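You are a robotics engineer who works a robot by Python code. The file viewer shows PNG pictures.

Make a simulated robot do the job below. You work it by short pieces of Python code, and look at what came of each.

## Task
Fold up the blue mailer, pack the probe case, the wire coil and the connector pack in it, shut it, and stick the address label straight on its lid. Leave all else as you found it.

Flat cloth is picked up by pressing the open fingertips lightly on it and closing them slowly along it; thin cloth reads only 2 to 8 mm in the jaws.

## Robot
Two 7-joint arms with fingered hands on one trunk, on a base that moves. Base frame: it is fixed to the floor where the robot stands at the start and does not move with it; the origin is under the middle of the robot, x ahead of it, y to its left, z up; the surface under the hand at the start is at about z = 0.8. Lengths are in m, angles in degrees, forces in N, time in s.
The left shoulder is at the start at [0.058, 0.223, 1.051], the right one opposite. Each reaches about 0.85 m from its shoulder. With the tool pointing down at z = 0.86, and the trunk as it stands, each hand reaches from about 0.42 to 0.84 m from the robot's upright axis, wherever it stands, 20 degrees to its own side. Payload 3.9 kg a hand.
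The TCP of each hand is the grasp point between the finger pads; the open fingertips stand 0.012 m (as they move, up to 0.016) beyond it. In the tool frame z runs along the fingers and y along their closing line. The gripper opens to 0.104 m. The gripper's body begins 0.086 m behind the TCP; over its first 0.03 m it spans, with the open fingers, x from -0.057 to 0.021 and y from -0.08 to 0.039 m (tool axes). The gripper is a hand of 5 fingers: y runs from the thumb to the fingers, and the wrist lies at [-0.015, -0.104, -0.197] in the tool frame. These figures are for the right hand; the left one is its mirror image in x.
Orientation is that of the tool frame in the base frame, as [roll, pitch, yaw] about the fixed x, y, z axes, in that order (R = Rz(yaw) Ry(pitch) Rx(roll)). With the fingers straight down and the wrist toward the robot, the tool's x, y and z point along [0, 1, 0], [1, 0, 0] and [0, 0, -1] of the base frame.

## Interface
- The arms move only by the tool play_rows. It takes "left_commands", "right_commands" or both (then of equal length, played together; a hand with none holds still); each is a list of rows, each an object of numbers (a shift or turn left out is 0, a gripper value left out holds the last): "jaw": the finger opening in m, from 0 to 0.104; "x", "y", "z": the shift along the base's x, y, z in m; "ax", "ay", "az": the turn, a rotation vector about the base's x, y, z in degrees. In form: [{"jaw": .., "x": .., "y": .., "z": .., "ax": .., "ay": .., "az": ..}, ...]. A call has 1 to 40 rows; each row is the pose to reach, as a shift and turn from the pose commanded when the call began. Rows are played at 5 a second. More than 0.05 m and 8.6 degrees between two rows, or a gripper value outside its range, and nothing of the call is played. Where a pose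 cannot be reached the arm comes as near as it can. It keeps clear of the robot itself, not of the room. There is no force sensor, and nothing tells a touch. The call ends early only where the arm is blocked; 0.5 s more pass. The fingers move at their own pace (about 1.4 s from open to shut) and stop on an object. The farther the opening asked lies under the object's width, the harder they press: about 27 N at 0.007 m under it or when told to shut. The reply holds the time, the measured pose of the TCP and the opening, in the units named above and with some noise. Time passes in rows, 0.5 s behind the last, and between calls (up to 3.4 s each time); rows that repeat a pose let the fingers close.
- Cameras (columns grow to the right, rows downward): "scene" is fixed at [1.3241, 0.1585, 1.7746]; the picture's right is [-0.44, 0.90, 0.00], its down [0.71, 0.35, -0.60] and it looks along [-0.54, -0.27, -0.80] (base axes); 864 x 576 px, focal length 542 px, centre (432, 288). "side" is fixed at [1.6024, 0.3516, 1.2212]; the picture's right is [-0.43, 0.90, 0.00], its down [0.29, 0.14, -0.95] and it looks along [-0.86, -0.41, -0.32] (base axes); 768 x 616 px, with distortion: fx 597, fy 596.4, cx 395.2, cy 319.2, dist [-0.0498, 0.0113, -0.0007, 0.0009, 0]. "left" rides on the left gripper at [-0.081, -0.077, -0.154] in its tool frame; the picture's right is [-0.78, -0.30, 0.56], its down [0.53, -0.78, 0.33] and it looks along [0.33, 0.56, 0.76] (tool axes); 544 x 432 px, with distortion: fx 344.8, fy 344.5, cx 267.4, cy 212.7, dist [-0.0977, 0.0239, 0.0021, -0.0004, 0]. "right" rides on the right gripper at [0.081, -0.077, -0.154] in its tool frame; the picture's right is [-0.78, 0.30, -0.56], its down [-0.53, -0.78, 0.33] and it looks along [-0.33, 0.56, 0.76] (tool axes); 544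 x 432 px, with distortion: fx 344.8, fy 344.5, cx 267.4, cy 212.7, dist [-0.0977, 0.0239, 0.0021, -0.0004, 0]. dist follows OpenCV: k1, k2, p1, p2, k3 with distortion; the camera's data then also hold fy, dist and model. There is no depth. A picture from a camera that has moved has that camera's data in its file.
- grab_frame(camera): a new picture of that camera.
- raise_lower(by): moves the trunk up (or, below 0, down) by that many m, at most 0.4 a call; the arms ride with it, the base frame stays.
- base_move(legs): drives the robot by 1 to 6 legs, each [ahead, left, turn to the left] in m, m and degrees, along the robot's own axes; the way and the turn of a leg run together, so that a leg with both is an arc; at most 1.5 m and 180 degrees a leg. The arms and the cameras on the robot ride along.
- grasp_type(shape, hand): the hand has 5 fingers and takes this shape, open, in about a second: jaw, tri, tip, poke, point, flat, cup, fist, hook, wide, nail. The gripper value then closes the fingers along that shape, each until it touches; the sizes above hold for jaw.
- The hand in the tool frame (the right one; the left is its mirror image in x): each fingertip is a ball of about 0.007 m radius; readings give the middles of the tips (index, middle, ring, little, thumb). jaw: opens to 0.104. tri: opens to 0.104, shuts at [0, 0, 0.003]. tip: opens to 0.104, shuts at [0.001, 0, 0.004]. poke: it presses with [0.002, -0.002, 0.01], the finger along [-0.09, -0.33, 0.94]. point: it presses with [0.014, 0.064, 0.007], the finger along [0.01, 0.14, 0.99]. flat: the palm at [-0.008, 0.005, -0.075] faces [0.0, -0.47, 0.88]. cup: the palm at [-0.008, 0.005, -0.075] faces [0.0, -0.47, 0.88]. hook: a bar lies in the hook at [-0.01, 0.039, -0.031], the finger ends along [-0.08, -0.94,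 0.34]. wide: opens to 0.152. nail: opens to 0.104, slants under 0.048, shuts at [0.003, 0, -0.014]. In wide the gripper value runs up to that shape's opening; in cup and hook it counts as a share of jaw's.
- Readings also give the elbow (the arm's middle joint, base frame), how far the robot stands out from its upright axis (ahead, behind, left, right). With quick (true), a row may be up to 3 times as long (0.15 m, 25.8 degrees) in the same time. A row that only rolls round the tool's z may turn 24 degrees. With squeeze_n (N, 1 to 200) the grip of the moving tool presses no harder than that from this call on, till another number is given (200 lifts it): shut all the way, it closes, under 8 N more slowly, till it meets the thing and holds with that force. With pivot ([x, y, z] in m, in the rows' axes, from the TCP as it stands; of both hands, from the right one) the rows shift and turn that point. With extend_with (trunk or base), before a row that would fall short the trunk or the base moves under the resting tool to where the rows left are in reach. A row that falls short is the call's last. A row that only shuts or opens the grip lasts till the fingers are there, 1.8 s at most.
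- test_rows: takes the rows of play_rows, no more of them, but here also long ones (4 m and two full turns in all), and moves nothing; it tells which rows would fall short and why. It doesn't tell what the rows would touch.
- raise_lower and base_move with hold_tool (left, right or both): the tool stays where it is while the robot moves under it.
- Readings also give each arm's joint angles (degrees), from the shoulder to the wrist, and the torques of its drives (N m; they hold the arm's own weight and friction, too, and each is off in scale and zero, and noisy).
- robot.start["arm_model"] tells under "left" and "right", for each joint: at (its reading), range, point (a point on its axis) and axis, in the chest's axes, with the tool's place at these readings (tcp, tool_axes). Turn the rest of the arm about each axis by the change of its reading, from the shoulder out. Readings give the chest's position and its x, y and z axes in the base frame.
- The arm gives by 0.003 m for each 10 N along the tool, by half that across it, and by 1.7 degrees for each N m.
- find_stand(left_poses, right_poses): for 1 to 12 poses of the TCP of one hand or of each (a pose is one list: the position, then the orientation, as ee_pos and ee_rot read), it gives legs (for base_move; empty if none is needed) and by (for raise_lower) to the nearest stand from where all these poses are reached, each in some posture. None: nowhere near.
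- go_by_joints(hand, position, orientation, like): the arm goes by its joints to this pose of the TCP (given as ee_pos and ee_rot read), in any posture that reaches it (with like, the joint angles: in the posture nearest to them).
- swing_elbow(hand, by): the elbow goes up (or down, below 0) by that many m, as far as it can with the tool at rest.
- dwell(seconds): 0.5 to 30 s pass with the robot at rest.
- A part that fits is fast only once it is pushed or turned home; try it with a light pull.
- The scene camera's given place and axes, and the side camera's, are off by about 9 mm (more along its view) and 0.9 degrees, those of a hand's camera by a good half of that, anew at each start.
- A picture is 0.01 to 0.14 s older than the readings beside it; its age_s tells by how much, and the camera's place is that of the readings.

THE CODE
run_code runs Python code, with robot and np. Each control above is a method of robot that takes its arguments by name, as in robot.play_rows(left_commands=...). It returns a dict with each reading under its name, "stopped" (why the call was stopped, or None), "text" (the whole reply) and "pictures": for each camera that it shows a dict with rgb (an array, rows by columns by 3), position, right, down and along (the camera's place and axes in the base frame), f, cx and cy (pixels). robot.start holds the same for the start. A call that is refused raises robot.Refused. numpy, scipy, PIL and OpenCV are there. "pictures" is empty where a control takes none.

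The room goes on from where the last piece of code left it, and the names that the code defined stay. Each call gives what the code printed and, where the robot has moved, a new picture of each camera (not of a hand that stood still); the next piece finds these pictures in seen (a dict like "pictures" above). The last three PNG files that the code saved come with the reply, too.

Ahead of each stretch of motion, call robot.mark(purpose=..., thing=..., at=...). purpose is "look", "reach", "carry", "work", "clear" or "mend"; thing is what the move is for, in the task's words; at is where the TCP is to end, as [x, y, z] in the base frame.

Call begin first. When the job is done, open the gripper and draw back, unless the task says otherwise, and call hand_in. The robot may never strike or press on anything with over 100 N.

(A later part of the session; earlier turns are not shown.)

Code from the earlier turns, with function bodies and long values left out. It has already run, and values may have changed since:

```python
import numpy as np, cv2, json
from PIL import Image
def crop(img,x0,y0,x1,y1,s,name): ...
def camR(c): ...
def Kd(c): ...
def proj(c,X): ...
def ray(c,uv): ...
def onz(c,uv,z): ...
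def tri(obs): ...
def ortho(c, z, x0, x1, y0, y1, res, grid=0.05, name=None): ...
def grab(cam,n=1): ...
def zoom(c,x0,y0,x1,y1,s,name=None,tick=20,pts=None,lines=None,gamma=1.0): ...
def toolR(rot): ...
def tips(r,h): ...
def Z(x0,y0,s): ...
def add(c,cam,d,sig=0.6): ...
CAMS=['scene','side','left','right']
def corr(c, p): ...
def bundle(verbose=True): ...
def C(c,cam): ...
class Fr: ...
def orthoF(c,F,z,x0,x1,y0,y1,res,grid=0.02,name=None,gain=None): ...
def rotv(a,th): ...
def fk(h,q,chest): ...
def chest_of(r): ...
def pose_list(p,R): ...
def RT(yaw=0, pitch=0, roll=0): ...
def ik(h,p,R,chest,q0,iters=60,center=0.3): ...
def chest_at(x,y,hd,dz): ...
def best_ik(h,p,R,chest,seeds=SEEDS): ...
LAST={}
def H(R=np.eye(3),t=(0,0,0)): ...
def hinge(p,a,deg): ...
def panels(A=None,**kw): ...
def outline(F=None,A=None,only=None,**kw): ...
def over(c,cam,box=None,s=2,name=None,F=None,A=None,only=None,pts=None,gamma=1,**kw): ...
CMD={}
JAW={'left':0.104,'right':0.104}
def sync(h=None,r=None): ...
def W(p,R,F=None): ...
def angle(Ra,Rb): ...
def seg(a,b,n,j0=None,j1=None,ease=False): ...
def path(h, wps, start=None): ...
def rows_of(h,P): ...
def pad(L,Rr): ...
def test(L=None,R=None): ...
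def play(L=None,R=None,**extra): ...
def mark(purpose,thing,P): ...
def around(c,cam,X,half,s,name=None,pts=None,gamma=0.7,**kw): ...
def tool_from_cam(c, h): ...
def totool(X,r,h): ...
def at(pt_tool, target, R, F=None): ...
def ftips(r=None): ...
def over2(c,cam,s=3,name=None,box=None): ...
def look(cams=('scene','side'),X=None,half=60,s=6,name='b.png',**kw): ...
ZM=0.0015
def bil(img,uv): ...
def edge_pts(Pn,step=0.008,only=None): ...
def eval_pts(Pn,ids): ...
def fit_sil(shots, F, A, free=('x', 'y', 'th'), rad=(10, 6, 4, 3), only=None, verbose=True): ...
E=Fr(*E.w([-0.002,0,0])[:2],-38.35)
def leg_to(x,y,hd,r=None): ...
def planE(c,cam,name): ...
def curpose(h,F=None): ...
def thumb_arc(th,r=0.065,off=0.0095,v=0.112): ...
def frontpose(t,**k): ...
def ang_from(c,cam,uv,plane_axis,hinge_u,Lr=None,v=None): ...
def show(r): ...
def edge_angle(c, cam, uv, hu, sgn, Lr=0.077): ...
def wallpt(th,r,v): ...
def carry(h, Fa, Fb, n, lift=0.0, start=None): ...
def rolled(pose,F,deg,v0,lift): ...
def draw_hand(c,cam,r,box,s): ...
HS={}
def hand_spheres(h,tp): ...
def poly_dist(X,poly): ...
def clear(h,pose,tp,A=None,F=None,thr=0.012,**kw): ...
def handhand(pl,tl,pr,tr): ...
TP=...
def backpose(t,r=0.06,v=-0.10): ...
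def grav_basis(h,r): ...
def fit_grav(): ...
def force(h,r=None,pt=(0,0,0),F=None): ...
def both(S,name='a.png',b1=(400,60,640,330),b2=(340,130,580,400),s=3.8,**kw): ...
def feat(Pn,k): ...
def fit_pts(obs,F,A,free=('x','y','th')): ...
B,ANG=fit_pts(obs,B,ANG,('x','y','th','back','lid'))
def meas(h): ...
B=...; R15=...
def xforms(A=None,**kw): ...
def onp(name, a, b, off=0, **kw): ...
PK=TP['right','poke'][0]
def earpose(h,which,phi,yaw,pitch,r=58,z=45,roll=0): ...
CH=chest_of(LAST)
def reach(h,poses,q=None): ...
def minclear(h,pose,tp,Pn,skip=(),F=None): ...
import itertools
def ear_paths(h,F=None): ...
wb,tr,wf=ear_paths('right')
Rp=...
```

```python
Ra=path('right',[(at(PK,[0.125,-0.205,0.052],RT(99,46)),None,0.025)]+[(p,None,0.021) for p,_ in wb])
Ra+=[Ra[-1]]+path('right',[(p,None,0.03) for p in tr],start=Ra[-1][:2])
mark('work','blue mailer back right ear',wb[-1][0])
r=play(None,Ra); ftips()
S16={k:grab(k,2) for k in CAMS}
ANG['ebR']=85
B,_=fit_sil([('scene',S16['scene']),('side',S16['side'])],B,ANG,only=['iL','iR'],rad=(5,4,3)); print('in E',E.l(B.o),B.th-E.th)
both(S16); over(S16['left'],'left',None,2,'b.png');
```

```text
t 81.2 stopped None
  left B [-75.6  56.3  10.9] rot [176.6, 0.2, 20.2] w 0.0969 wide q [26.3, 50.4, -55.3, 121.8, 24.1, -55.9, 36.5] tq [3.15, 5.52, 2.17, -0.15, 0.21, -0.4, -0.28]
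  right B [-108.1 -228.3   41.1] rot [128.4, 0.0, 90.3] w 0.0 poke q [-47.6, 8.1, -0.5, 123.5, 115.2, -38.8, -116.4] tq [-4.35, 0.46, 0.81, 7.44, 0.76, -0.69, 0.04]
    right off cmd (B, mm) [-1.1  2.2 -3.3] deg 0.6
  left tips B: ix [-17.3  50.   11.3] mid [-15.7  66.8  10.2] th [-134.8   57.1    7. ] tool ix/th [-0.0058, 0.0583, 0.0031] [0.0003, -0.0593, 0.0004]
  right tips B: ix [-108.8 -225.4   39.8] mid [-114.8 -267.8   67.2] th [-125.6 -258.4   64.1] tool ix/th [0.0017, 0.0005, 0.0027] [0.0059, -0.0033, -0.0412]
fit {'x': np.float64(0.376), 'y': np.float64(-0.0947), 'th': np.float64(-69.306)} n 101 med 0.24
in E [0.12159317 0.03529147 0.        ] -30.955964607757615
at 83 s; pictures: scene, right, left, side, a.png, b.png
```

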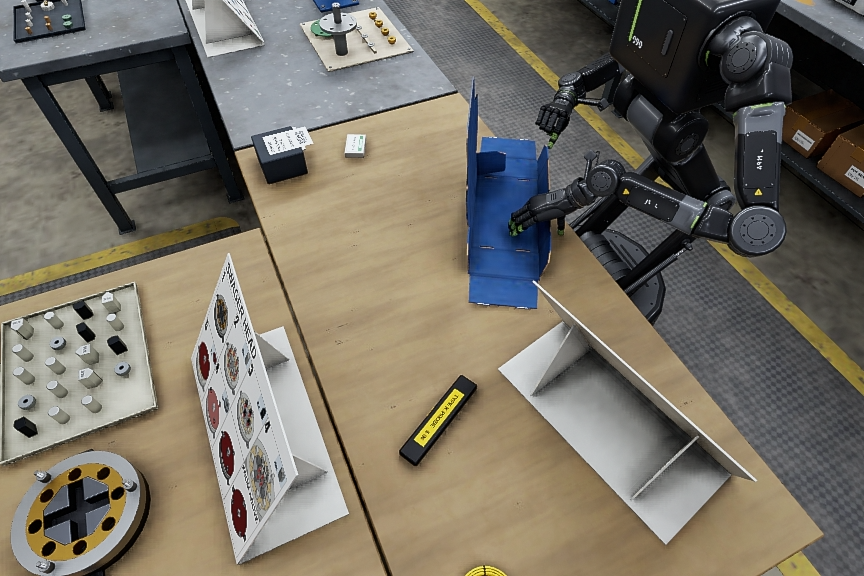

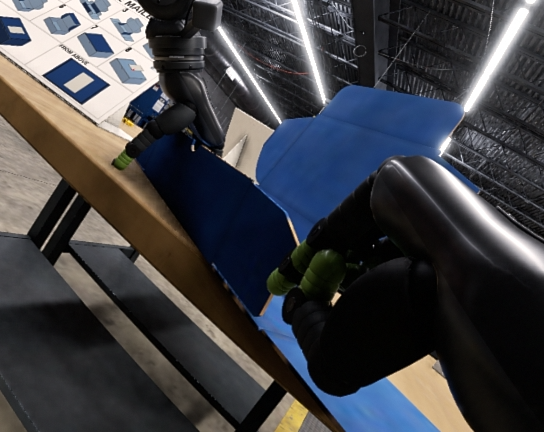

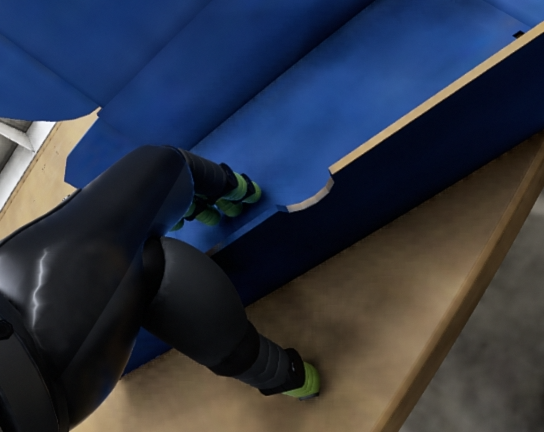

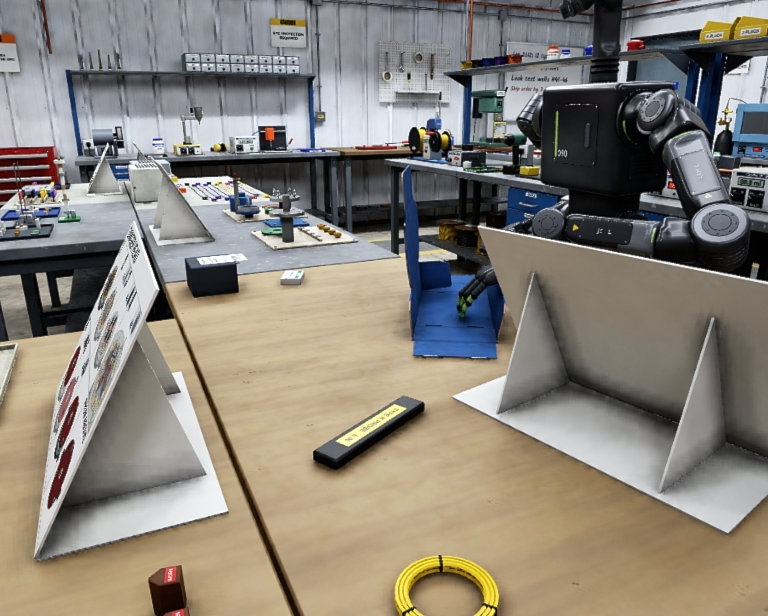

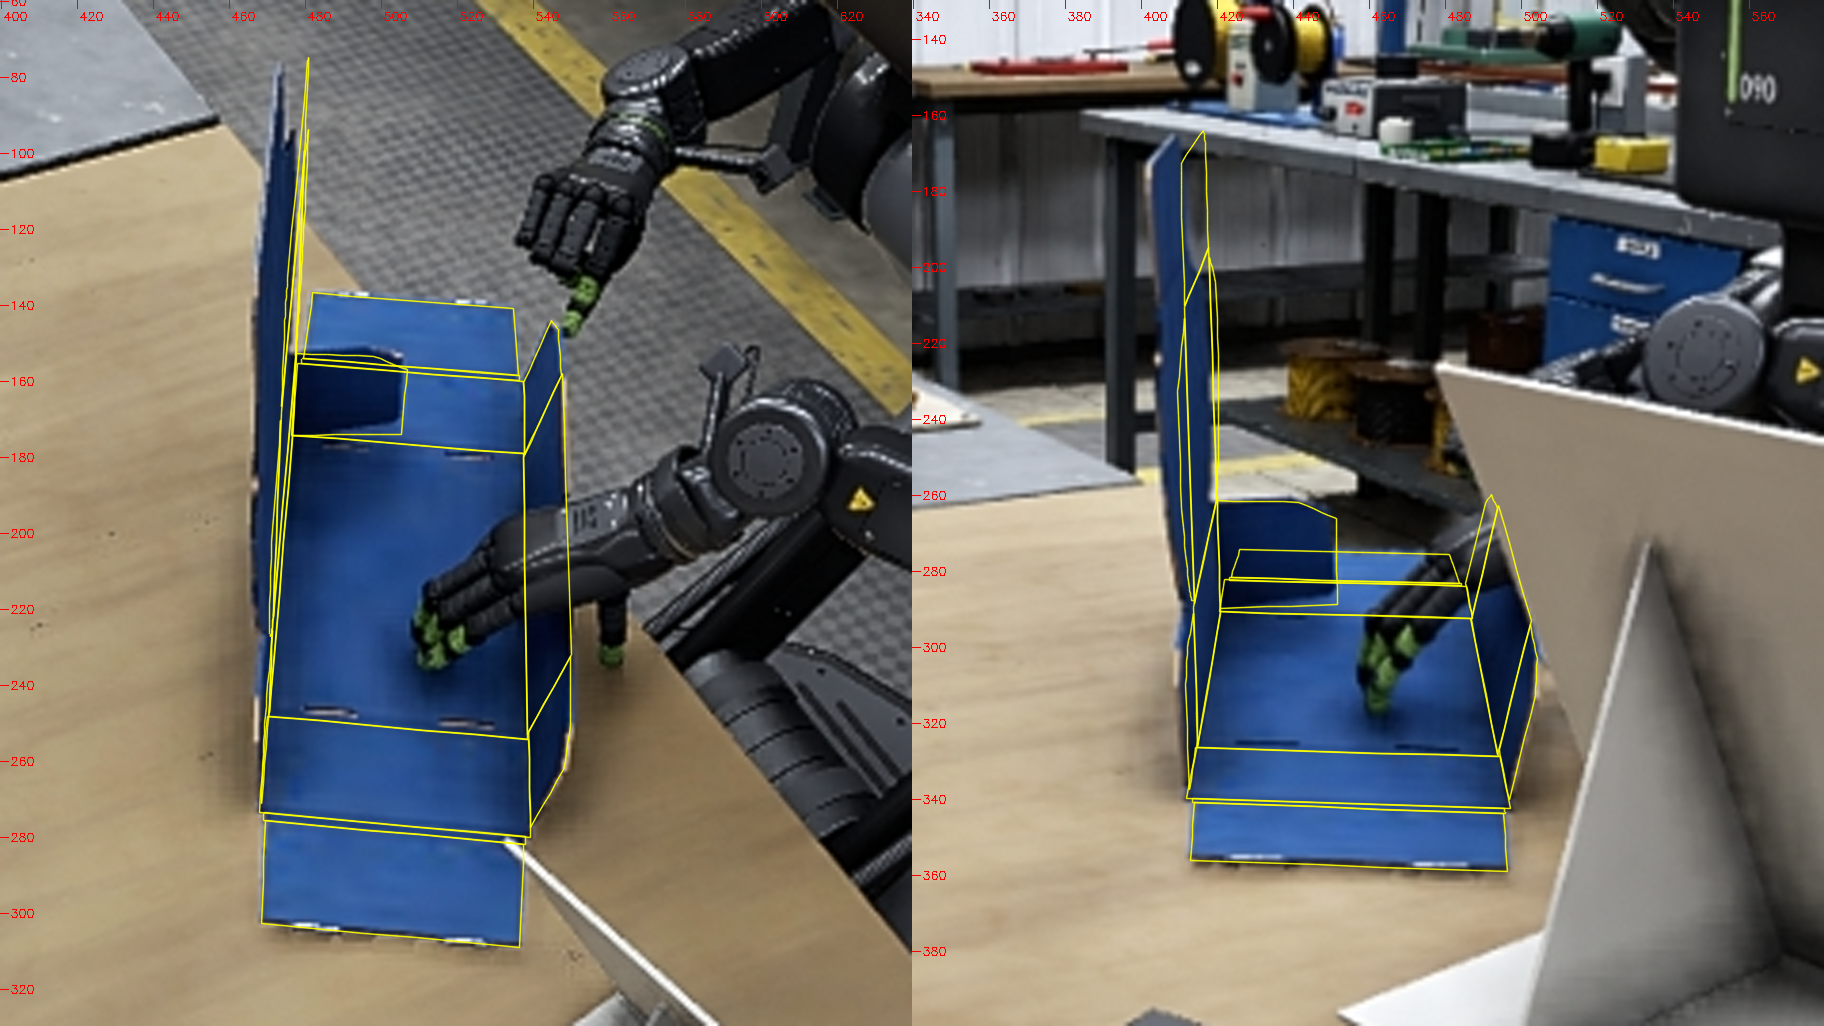

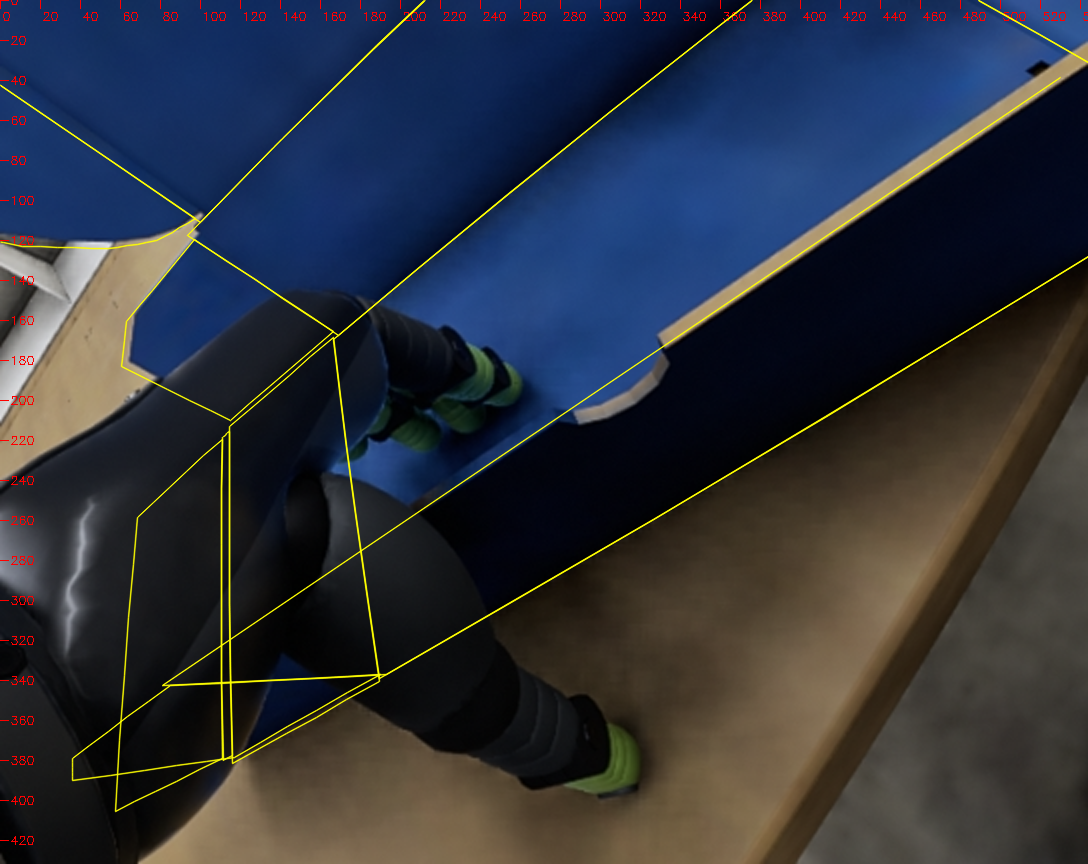

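```python
ANG['back']=85; ANG['ebR']=83
TP['right','poke']=np.array(LAST['right_fingertips']); TP['left','poke']=TP['right','poke']*[-1,1,1]; PK=TP['right','poke'][0]
for h,m in(('right',1),('left',-1)):
    p,r_,n=hand_spheres(h,TP[h,'poke'])
    ex=np.array([(0.005,-0.04,-0.06),(0.008,-0.03,-0.045),(0.008,-0.018,-0.032),(-0.046,0.022,-0.04),(-0.05,0.01,-0.032)])*[m,1,1]
    HS[(h,TP[h,'poke'].round(4).tobytes())]=(np.vstack([p,ex]),np.r_[r_,0.013,0.011,0.011,0.01,0.009],n+['th']*3+['lit']*2)
CMD['right']=(CMD['right'][0]+B.R@[-0.001,0.0015,-0.002],CMD['right'][1])
wf=[(earpose('right','f',phi,72,54,r=58,z=42),phi) for phi in(-14,0,20,40,60,80,100,115,126)]
for p,phi in wf: print('f',phi,clear('right',p,TP['right','poke'],efR=max(phi,0)))
Rp=path('right',[(p,None,0.021) for p,_ in wf])
Rp+=[Rp[-1]]+path('right',[(at(PK,[-0.03,-0.17,0.052],RT(74,54)),None,0.025),(at(PK,[-0.05,-0.345,0.05],RT(80,60)),None,0.04)],start=Rp[-1][:2])
r=test(None,Rp)
if r['text'].startswith('every row'):
    mark('work','blue mailer front right ear',wf[-1][0])
    r=play(None,Rp); ftips()
    S17={k:grab(k,2) for k in CAMS}
    ANG['efR']=85
    B,_=fit_sil([('scene',S17['scene']),('side',S17['side'])],B,ANG,only=['iL','iR'],rad=(5,4,3)); print('in E',E.l(B.o),B.th-E.th)
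    both(S17); over(S17['right'],'right',None,2,'b.png');
```

```text
f -14 efR:ring:5
f 0 efR:mid:-0
f 20 efR:ixT:0
f 40 efR:ixT:0
f 60 efR:ixT:0
f 80 efR:ixT:0
f 100 efR:ixT:0
f 115 efR:ixT:0 ebR:lit:7
f 126 efR:ixT:0 ebR:lit:3
test 20 rows: every row is in reach
right fingertips at the last pose, as now bent (base frame): [[0.034, -0.171, 0.849], [-0.008, -0.188, 0.871], [-0.015, -0.207, 0.873], [-0.018, -0.22, 0.874], [-0.005, -0.174, 0.869]]
t 89.8 stopped None
  left B [-74.7  55.8  11.3] rot [176.8, 0.2, 20.1] w 0.1068 wide q [26.5, 50.4, -55.3, 121.7, 24.5, -55.8, 36.3] tq [2.84, 6.04, 1.88, -0.77, 0.11, -0.66, -0.31]
  right B [ -52.6 -353.    48.1] rot [120.3, 0.0, 100.0] w 0.0 poke q [-42.8, 20.2, 19.0, 107.8, 137.3, -67.5, -116.9] tq [-3.83, 4.85, 3.25, 6.73, 1.02, -0.62, 0.06]
    right off cmd (B, mm) [-3.8 -5.1 -2.8] deg 0.8
  left tips B: ix [-16.4  49.4  11.5] mid [-14.8  66.2  10.4] th [-134.    56.1    7.1] tool ix/th [-0.0058, 0.0583, 0.0031] [-0.0003, -0.0594, 0.0009]
  right tips B: ix [ -53.8 -350.1   47.2] mid [ -53.1 -396.2   68.4] th [ -65.3 -388.5   66. ] tool ix/th [0.0017, 0.0005, 0.0027] [0.0059, -0.0033, -0.0412]
fit {'x': np.float64(0.3763), 'y': np.float64(-0.0956), 'th': np.float64(-68.9303)} n 101 med 0.28
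in E [0.12240727 0.03476615 0.        ] -30.58029103945116
at 90 s; pictures: scene, right, left, side, a.png, b.png
```

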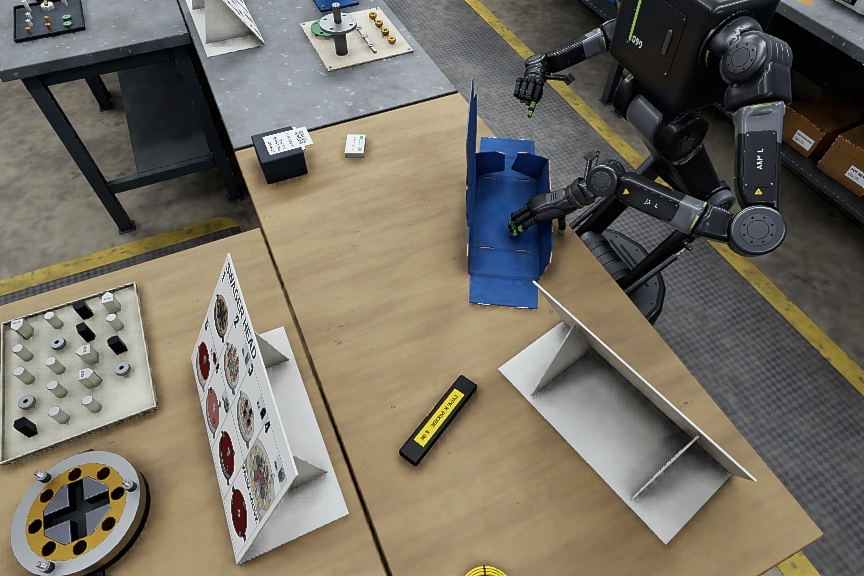

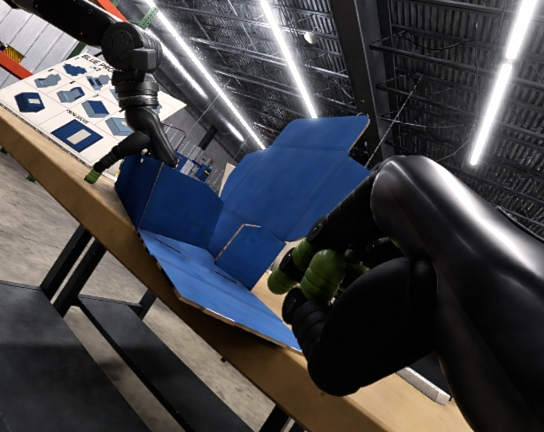

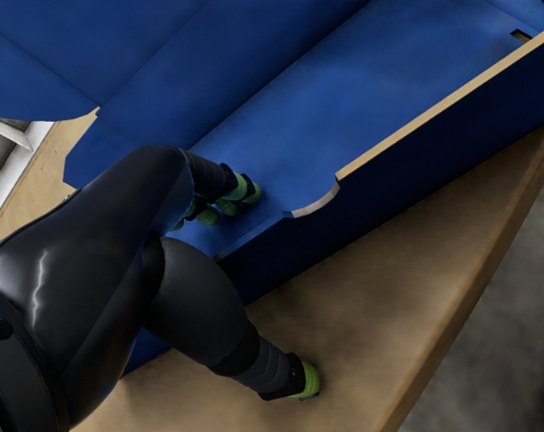

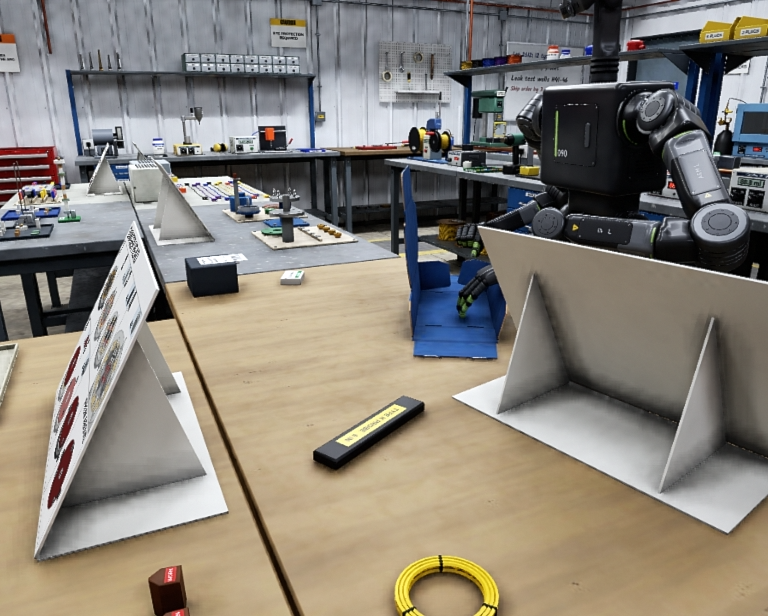

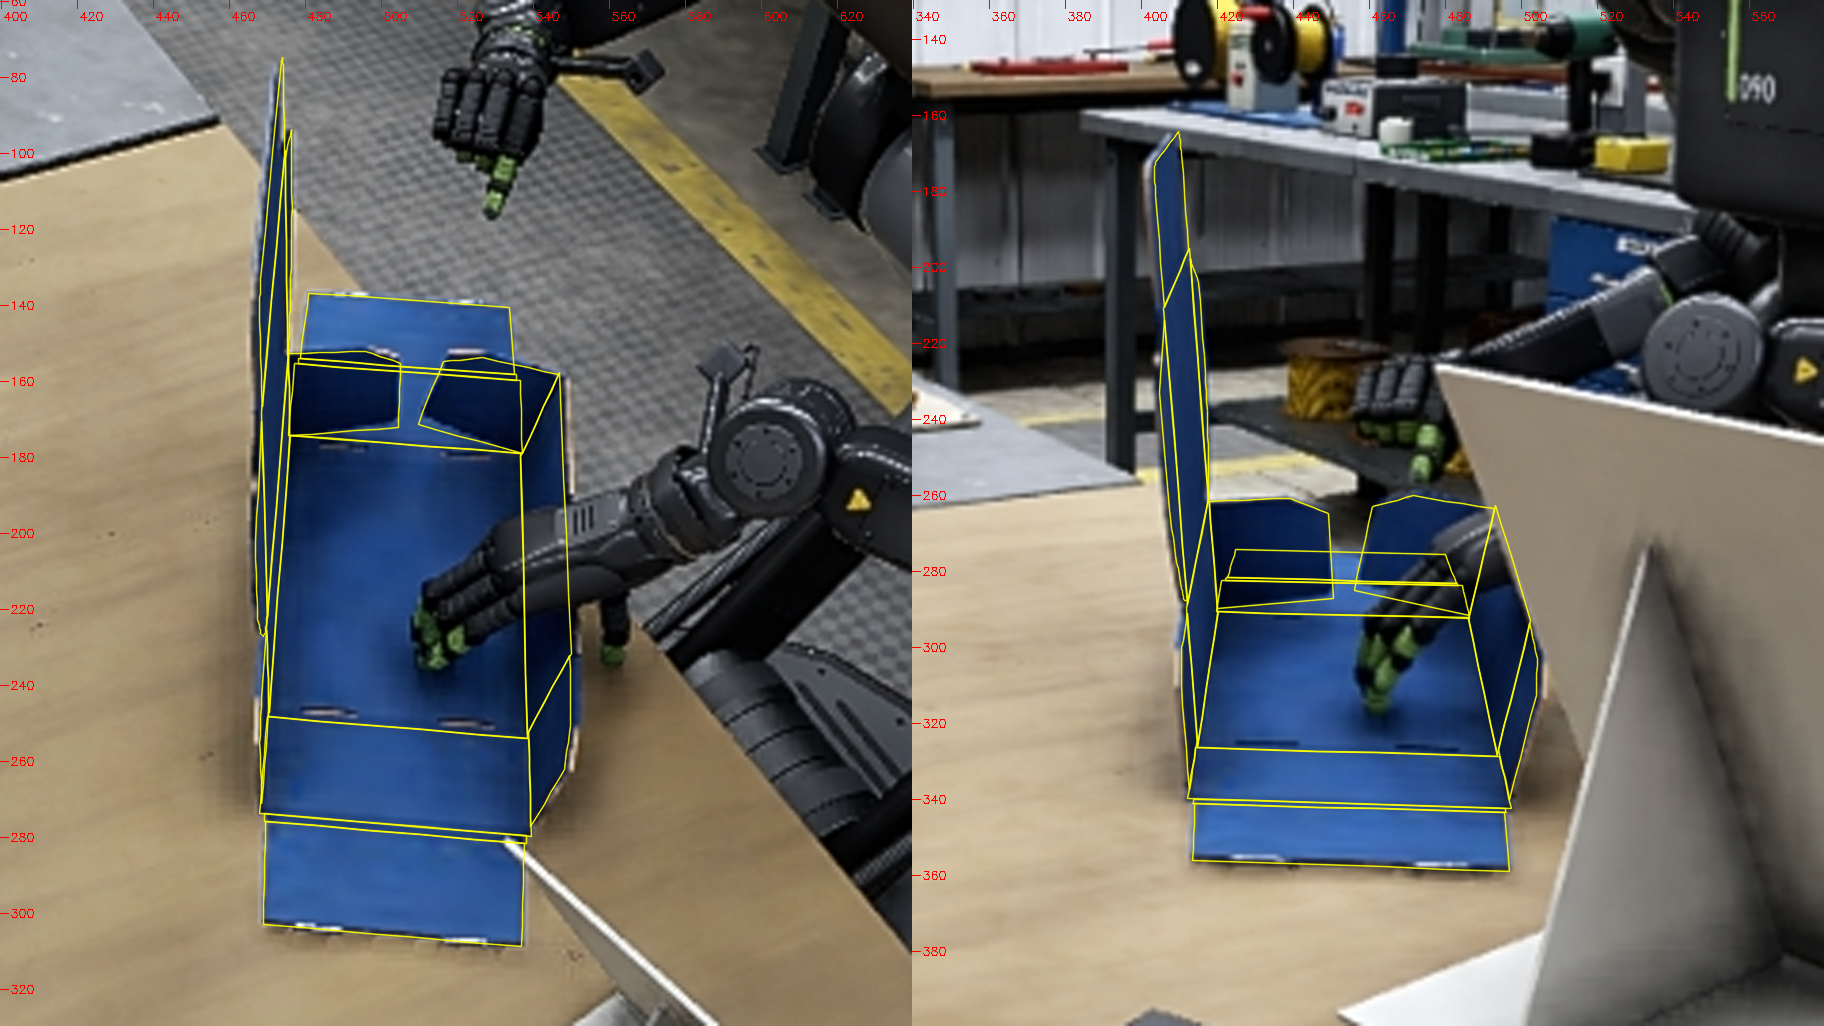

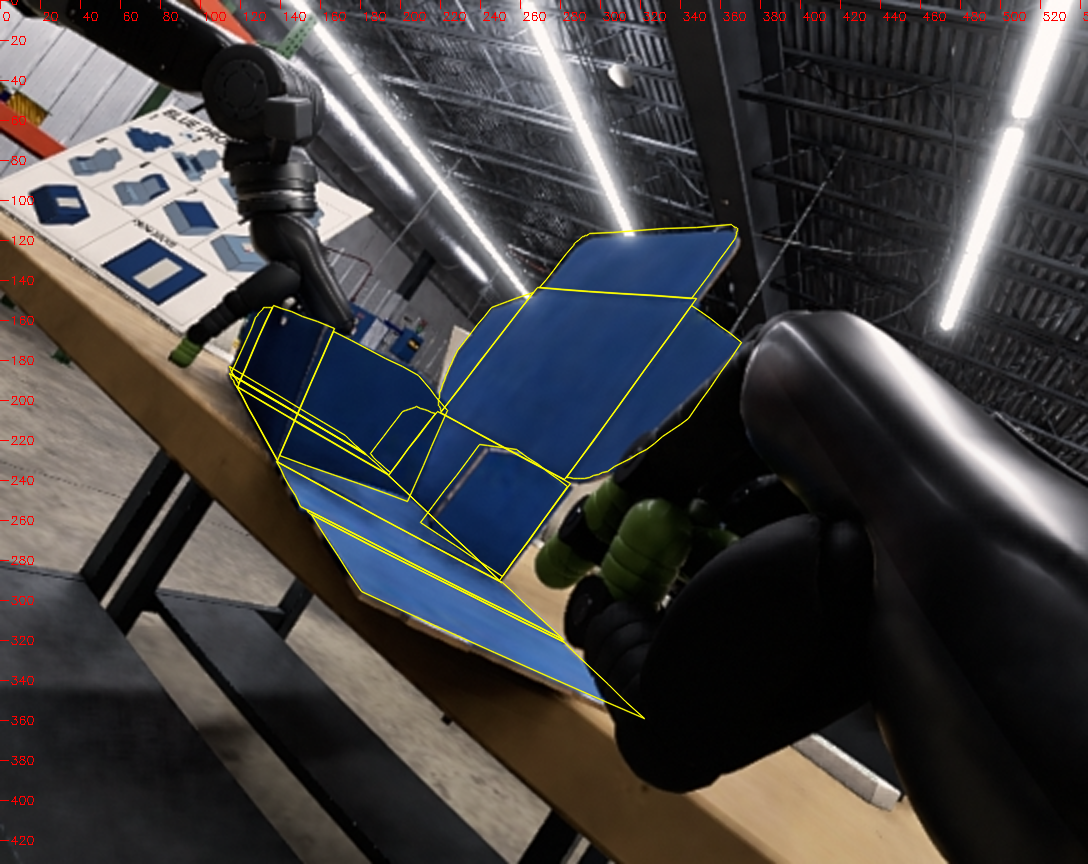

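```python
ANG['back']=84; ANG['front']=78; ANG['efR']=85
J_SHUT=np.array([[0.006,0.007,0.004],[-0.011,0.007,0.004],[-0.027,0.008,0],[-0.042,0.01,-0.012],[0,-0.008,0.003]])
def jaw_tips(h,w):
    T_=[J_SHUT,TP['right','j50'],TP['right','open']]; ws=[0,0.05,0.104]
    t=np.array([[np.interp(w,ws,[x[i,k] for x in T_]) for k in range(3)] for i in range(5)])
    return t*([1,1,1] if h=='right' else [-1,1,1])
def side_pose(h,Pf,pitch,w,u,yaw=90):
    s=1 if h=='left' else -1
    return at(jaw_tips(h,w)[1],[u,Pf[0],Pf[1]],RT(-s*yaw,pitch))
def side_roll(h,rho,r,zt,u=-0.005,tv=0.1405):
    s=1 if h=='left' else -1; n='L' if s>0 else 'R'
    Pf=onp('i'+n,0,s*(215+r),9,**{'s'+n:90,'r'+n:rho})[1:]; d=np.array([-s*(Pf[0]-s*tv),Pf[1]-zt])
    w=max(np.linalg.norm(d)-0.0155,0.0); pitch=np.degrees(np.arctan2(d[1],d[0]))
    return side_pose(h,Pf,pitch,w,u),w,pitch
def contact_angle(h,pose,tp,k=0.35):
    n='L' if h=='left' else 'R'; p,r,nm=hand_spheres(h,tp); X=B.l(pose[0]+p@pose[1].T)
    last=None
    for sg in np.arange(130,-6,-1.0):
        s_,rho=(sg,min(30,sg*2)*k/0.35) if sg<=90 else (90,30*k/0.35+2*(sg-90))
        Pn=panels(**{'s'+n:s_,'r'+n:max(rho,0)})
        for pn in('i'+n,'s'+n):
            d=poly_dist(X,Pn[pn])-r-0.0015; i=d.argmin()
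            if d[i]<0:
                loc=np.linalg.inv(xforms(**{'s'+n:s_,'r'+n:max(rho,0)})[pn])@np.r_[X[i],1]
                return (s_,round(rho),pn,nm[i],np.round(loc[:2]*1000))
def lift_pose(h,psi,R_,pitch,u,yaw,w=0.066):
    s=1 if h=='left' else -1; a=np.radians(psi)
    return side_pose(h,(s*(0.1315+R_*np.cos(a)),ZM+R_*np.sin(a)),pitch,w,u,yaw)
LIFT=[(-22,0.128,62,-0.055,80),(-8,0.122,62,-0.055,80),(8,0.122,62,-0.052,80),(24,0.124,63,-0.046,82),(40,0.127,64,-0.036,84),(56,0.130,65,-0.026,86),(72,0.132,65,-0.016,88),(88,0.132,63,-0.008,90),(100,0.131,57,-0.005,90)]
tp=jaw_tips('right',0.066)
for x in LIFT:
    p=lift_pose('right',*x); print(x,contact_angle('right',p,tp),contact_angle('right',p,tp,0.001),clear('right',p,tp,sR=180,rR=0,thr=0.02))
ROLL=[(60,54,0.058),(75,54,0.058),(90,54,0.057),(105,53,0.055),(120,52,0.05),(135,50,0.045),(150,48,0.04),(165,46,0.037),(180,45,0.036)]
for x in ROLL:
    p,w,pitch=side_roll('right',*x); print(x,round(w,3),round(pitch),clear('right',p,jaw_tips('right',w),sR=90,rR=x[0]),handhand(meas('left'),TP['left','open'],p,jaw_tips('right',w)))
pre=lift_pose('right',-12,0.21,62,-0.055,80)
print(clear('right',pre,TP['right','open'],thr=0.03),clear('right',CMD['right'],TP['right','open'],thr=0.03))
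test(None,path('right',[(pre,None,0.04)]+[(lift_pose('right',*x),None,0.04) for x in LIFT]+[(side_roll('right',*x)[0],None,0.04) for x in ROLL]));
```

```text
(-22, 0.128, 62, -0.055, 80) (np.float64(-1.0), -2, 'iR', 'mid', array([ -62., -287.])) (np.float64(-1.0), 0, 'iR', 'mid', array([ -62., -287.])) 
(-8, 0.122, 62, -0.055, 80) (np.float64(5.0), 10, 'iR', 'mid', array([ -60., -282.])) (np.float64(10.0), 0, 'iR', 'mid', array([ -62., -290.])) 
(8, 0.122, 62, -0.052, 80) (np.float64(11.0), 22, 'iR', 'mid', array([ -56., -283.])) (np.float64(22.0), 0, 'iR', 'mid', array([ -57., -289.])) 
(24, 0.124, 63, -0.046, 82) (np.float64(20.0), 30, 'iR', 'mid', array([ -48., -276.])) (np.float64(34.0), 0, 'iR', 'mid', array([ -49., -289.])) 
(40, 0.127, 64, -0.036, 84) (np.float64(33.0), 30, 'iR', 'mid', array([ -37., -274.])) (np.float64(47.0), 0, 'iR', 'mid', array([ -37., -280.])) 
(56, 0.13, 65, -0.026, 86) (np.float64(48.0), 30, 'iR', 'ixT', array([ -43., -262.])) (np.float64(60.0), 0, 'iR', 'mid', array([ -26., -277.])) 
(72, 0.132, 65, -0.016, 88) (np.float64(63.0), 30, 'iR', 'ixT', array([ -33., -265.])) (np.float64(75.0), 0, 'iR', 'midT', array([ -16., -263.])) 
(88, 0.132, 63, -0.008, 90) (np.float64(79.0), 30, 'iR', 'midT', array([  -8., -265.])) (90, 4, 'iR', 'midT', array([  -8., -263.])) 
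(100, 0.131, 57, -0.005, 90) (90, 34, 'iR', 'midT', array([  -5., -265.])) (90, 34, 'iR', 'midT', array([  -5., -265.])) efR:thT:10
(60, 54, 0.058) 0.066 48 efR:thT:-3 sR:thT:0 iR:midT:0 Lpalm-RixT:122
(75, 54, 0.058) 0.064 38 efR:thT:-3 sR:thT:0 rimR:th:12 iR:midT:0 Lpalm-RixT:112
(90, 54, 0.057) 0.06 28 efR:thT:-3 sR:thT:0 rimR:th:11 iR:ixT:0 Lpalm-RixT:107
(105, 53, 0.055) 0.055 19 efR:thT:-3 sR:thT:-0 rimR:th:9 iR:ixT:-0 Lix-Rmid:102
(120, 52, 0.05) 0.05 12 efR:thT:-3 sR:thT:-0 rimR:th:9 iR:ixT:-0 Lix-Rmid:100
(135, 50, 0.045) 0.041 7 efR:thT:-3 sR:thT:-0 rimR:th:9 iR:ixT:-0 Lix-Rmid:101
(150, 48, 0.04) 0.031 4 efR:thT:-3 sR:thT:-0 rimR:th:9 iR:ixT:-0 Lix-Rmid:106
(165, 46, 0.037) 0.02 1 efR:thT:-3 sR:thT:-1 rimR:th:9 iR:ixT:0 Lix-Rmid:112
(180, 45, 0.036) 0.009 -5 efR:thT:-4 sR:thT:-1 rimR:th:7 iR:ixT:0 Lix-Rmid:116
 
test 28 rows: every row is in reach
right fingertips at the last pose, as now bent (base frame): [[0.249, -0.126, 0.836], [0.253, -0.135, 0.886], [0.257, -0.151, 0.895], [0.26, -0.163, 0.902], [0.249, -0.121, 0.88]]
at 90 s; pictures: scene, side
```

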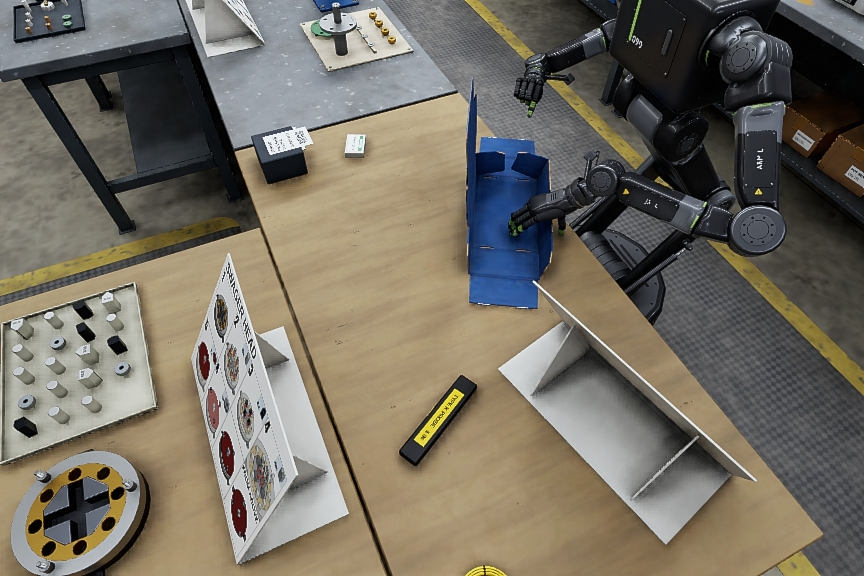

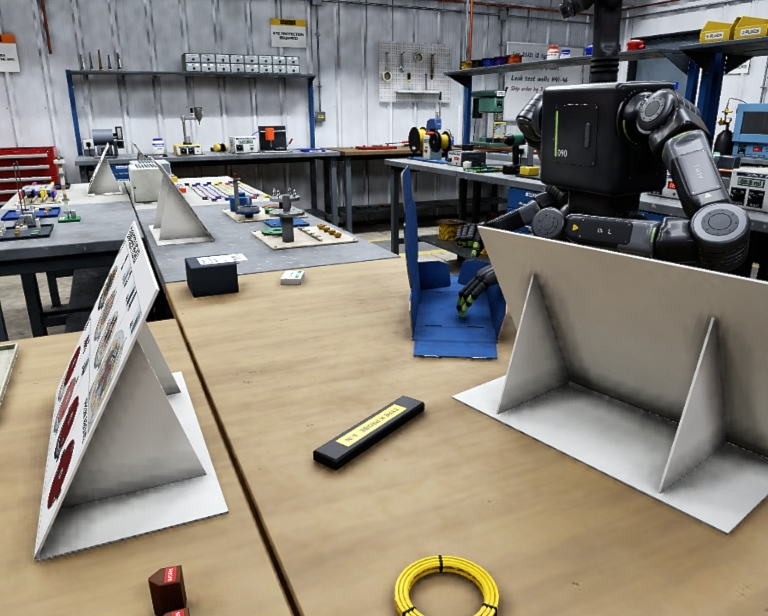

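```python
CMD['right']=(CMD['right'][0]+B.R@[-0.002,-0.003,-0.002],CMD['right'][1])
Rp=path('right',[(lift_pose('right',-12,0.225,62,-0.055,80),0.066,0.03),(lift_pose('right',-17,0.17,62,-0.055,80),None,0.03)])
Rp+=path('right',[(lift_pose('right',*x),None,0.018) for x in LIFT],start=Rp[-1][:2])
def roll_rows(h,RL,start):
    out=[]
    for x in RL:
        p,w,_=side_roll(h,*x); q=path(h,[(p,None,0.008,6)],start=start)
        if abs(w-roll_rows.w)>=0.0035: q[0]=(q[0][0],q[0][1],round(w,4)); roll_rows.w=w
        out+=q; start=p
    return out
roll_rows.w=0.066
Rq=roll_rows('right',ROLL[:3],Rp[-1][:2]); print(len(Rp),len(Rq))
mark('reach','blue mailer right side flap',Rp[7])
r=robot.grasp_type(shape='jaw',hand='right'); show(r)
mark('work','blue mailer right side flap',Rq)
r=play(None,Rp+Rq); ftips(); print(force('right',pt=[0,0.02,0]),force('left',pt=[0.003,0.03,0.01]))
S18={k:grab(k,2) for k in CAMS}
ANG['sR']=90; ANG['rR']=90; ANG['efR']=90; ANG['ebR']=90
B,_=fit_sil([('scene',S18['scene']),('side',S18['side'])],B,ANG,only=['iL'],rad=(5,4,3)); print('in E',E.l(B.o),B.th-E.th)
both(S18); over(S18['right'],'right',None,2,'b.png');
```

```text
30 7
t 90.7 stopped None
  left B [-75.5  56.3  11.3] rot [176.9, 0.1, 20.1] w 0.1073 wide q [26.5, 50.4, -55.4, 121.7, 24.7, -55.9, 36.2] tq [3.25, 6.0, 1.99, -0.7, 0.11, -0.63, -0.33]
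  right B [ -55.  -350.1   48.6] rot [120.3, -0.1, 100.1] w 0.093 jaw q [-42.7, 20.2, 18.9, 107.8, 137.3, -67.5, -116.9] tq [-3.6, 5.48, 3.51, 6.47, 1.13, -0.73, 0.02]
t 98.9 stopped None
  left B [-75.9  58.1  11.8] rot [176.7, 0.1, 20.5] w 0.1061 wide q [26.3, 50.5, -55.2, 122.0, 24.1, -56.1, 36.8] tq [2.79, 4.6, 1.52, 0.25, 0.39, -0.37, -0.38]
  right B [ -13.8 -106.6   80.1] rot [152.3, 0.2, 110.8] w 0.0456 jaw q [9.4, 33.6, -32.0, 123.0, 55.1, -45.2, -23.7] tq [5.78, 3.16, 3.13, 6.17, 0.28, 1.08, 0.02]
    right off cmd (B, mm) [2.4 1.5 1.9] deg 0.3
  left tips B: ix [-17.6  51.7  12.1] mid [-17.   69.4  11.4] th [-134.8   57.2    7.7] tool ix/th [-0.0058, 0.0583, 0.0031] [-0.0015, -0.059, 0.0007]
  right tips B: ix [-19.5 -77.7  90.8] mid [ -2.  -76.4  91.6] th [ -13.8 -130.3   64.2] tool ix/th [0.0058, 0.0305, 0.0039] [0.0, -0.0284, 0.0031]
(array([-0. ,  5.6, -3.3]), 1.1) (array([  6.1,  -2.5, -17.6]), 2.1)
fit {'x': np.float64(0.3829), 'y': np.float64(-0.093), 'th': np.float64(-68.5488)} n 70 med 0.3
in E [0.12592645 0.04088196 0.        ] -30.198757212992227
at 99 s; pictures: scene, right, side, a.png, b.png
```

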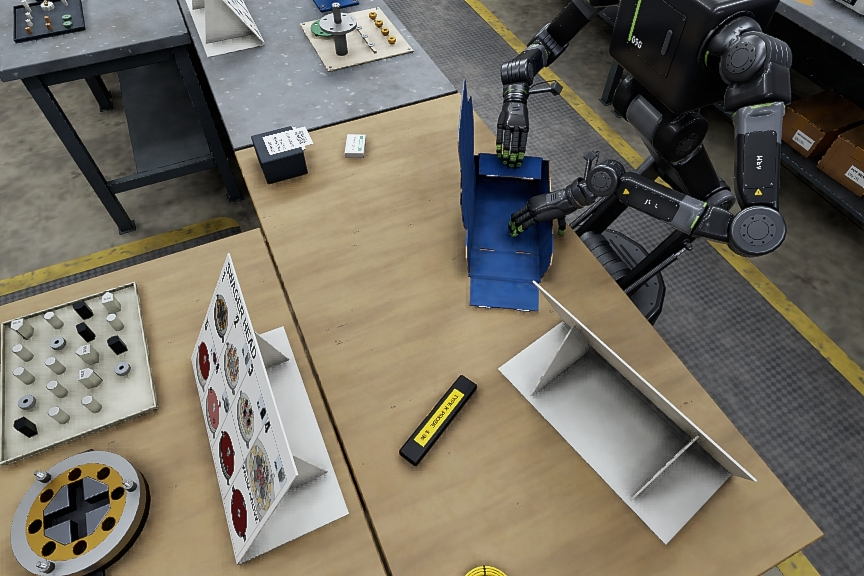

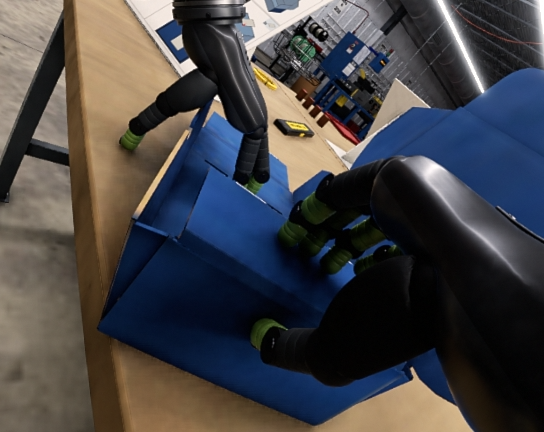

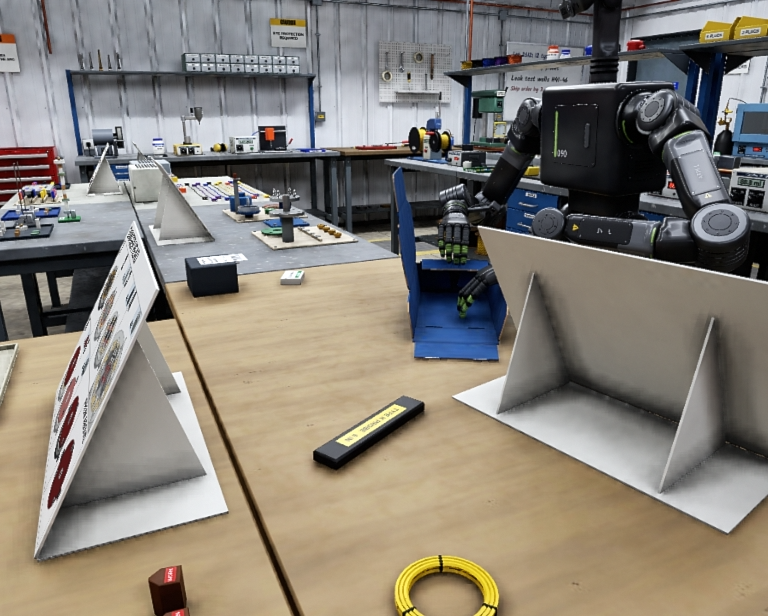

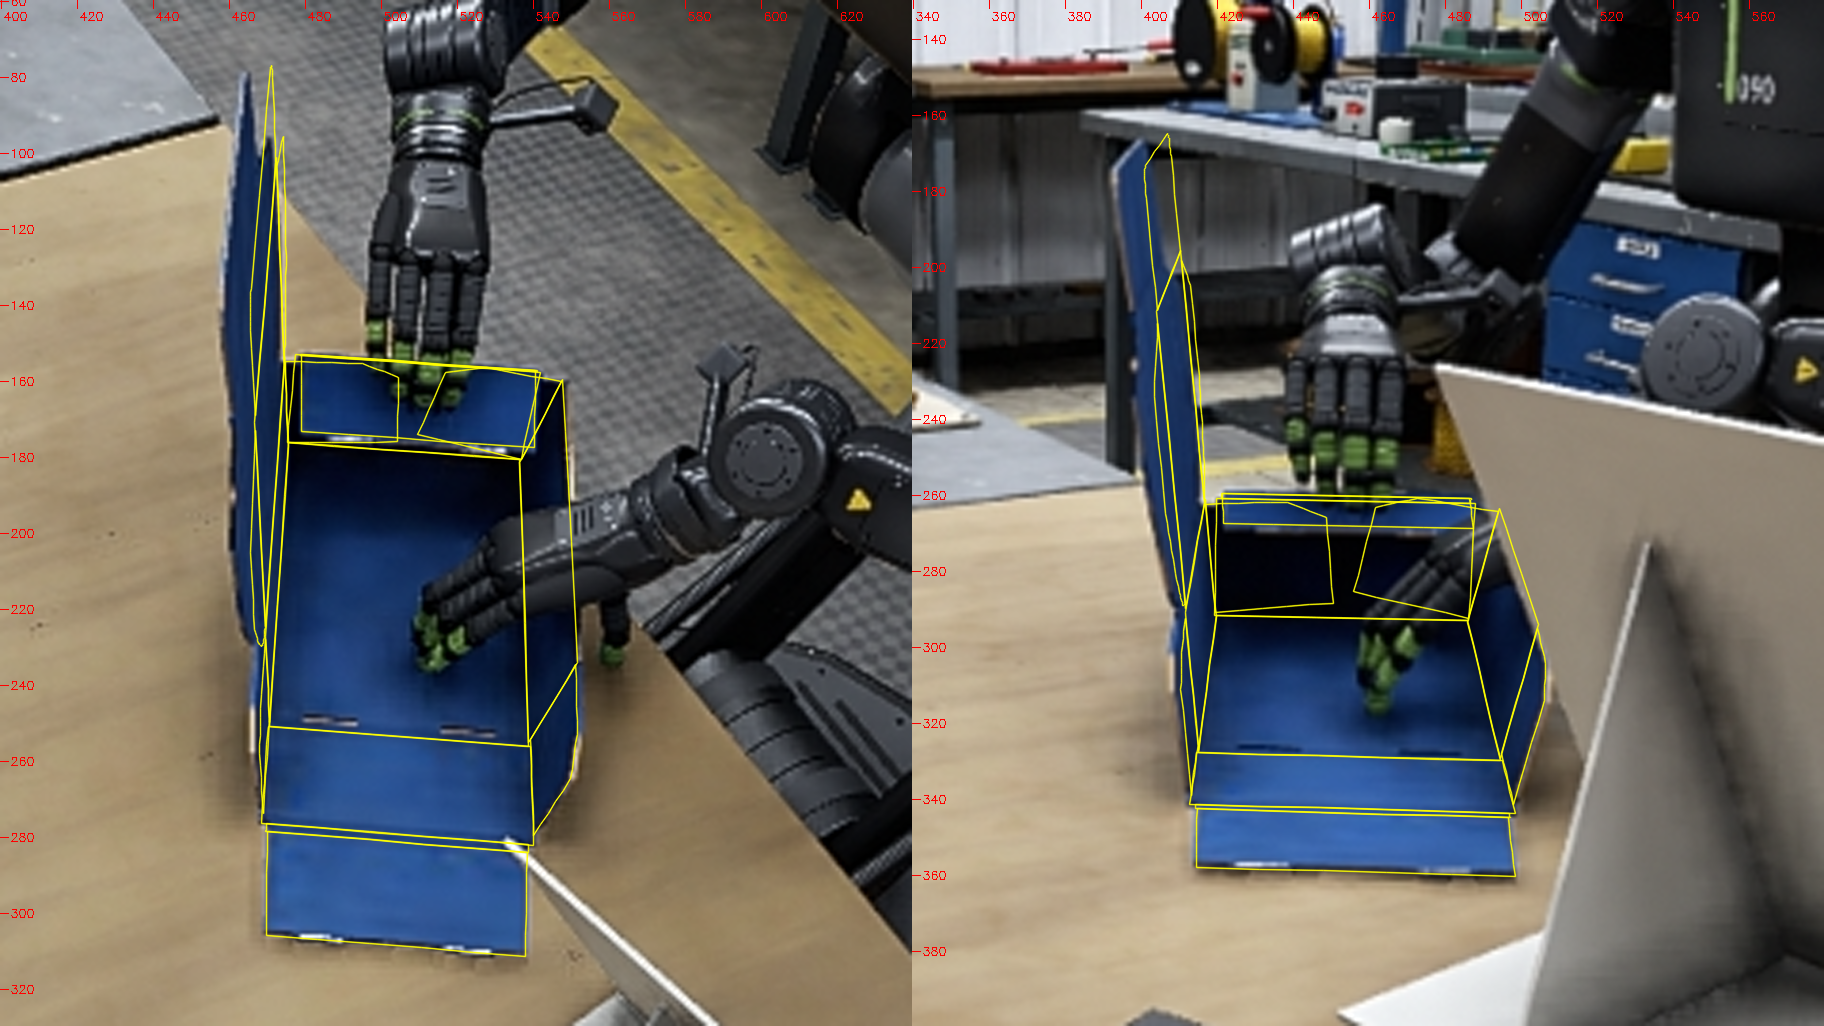

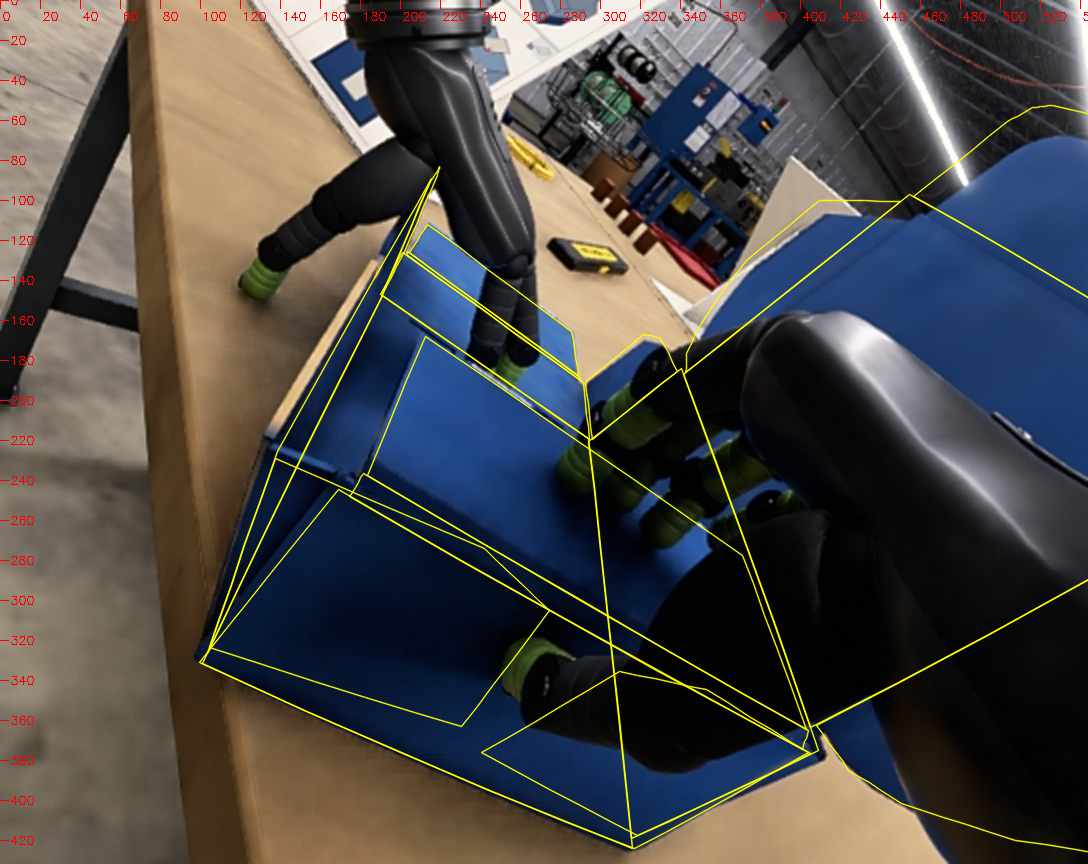

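```python
c=grab('right',4); zoom(c,80,130,330,370,5,'a.png',gamma=0.55); c=grab('left',4); zoom(c,0,0,544,432,2.5,'b.png',gamma=0.55)
a=zoom(grab('side',4),400,235,510,305,9,gamma=0.45); b=zoom(grab('scene',4),460,140,570,210,9,gamma=0.45)
Image.fromarray(np.vstack([a,b])).save('c.png'); print(LAST['right_fingertips'],JAW)
```

```text
[[0.0058, 0.0305, 0.0039], [-0.0117, 0.0321, 0.0039], [-0.0268, 0.027, -0.0001], [-0.042, 0.029, -0.0139], [0.0, -0.0284, 0.0031]] {'left': 0.104, 'right': np.float64(0.0604)}
at 99 s; pictures: a.png, b.png, c.png
```

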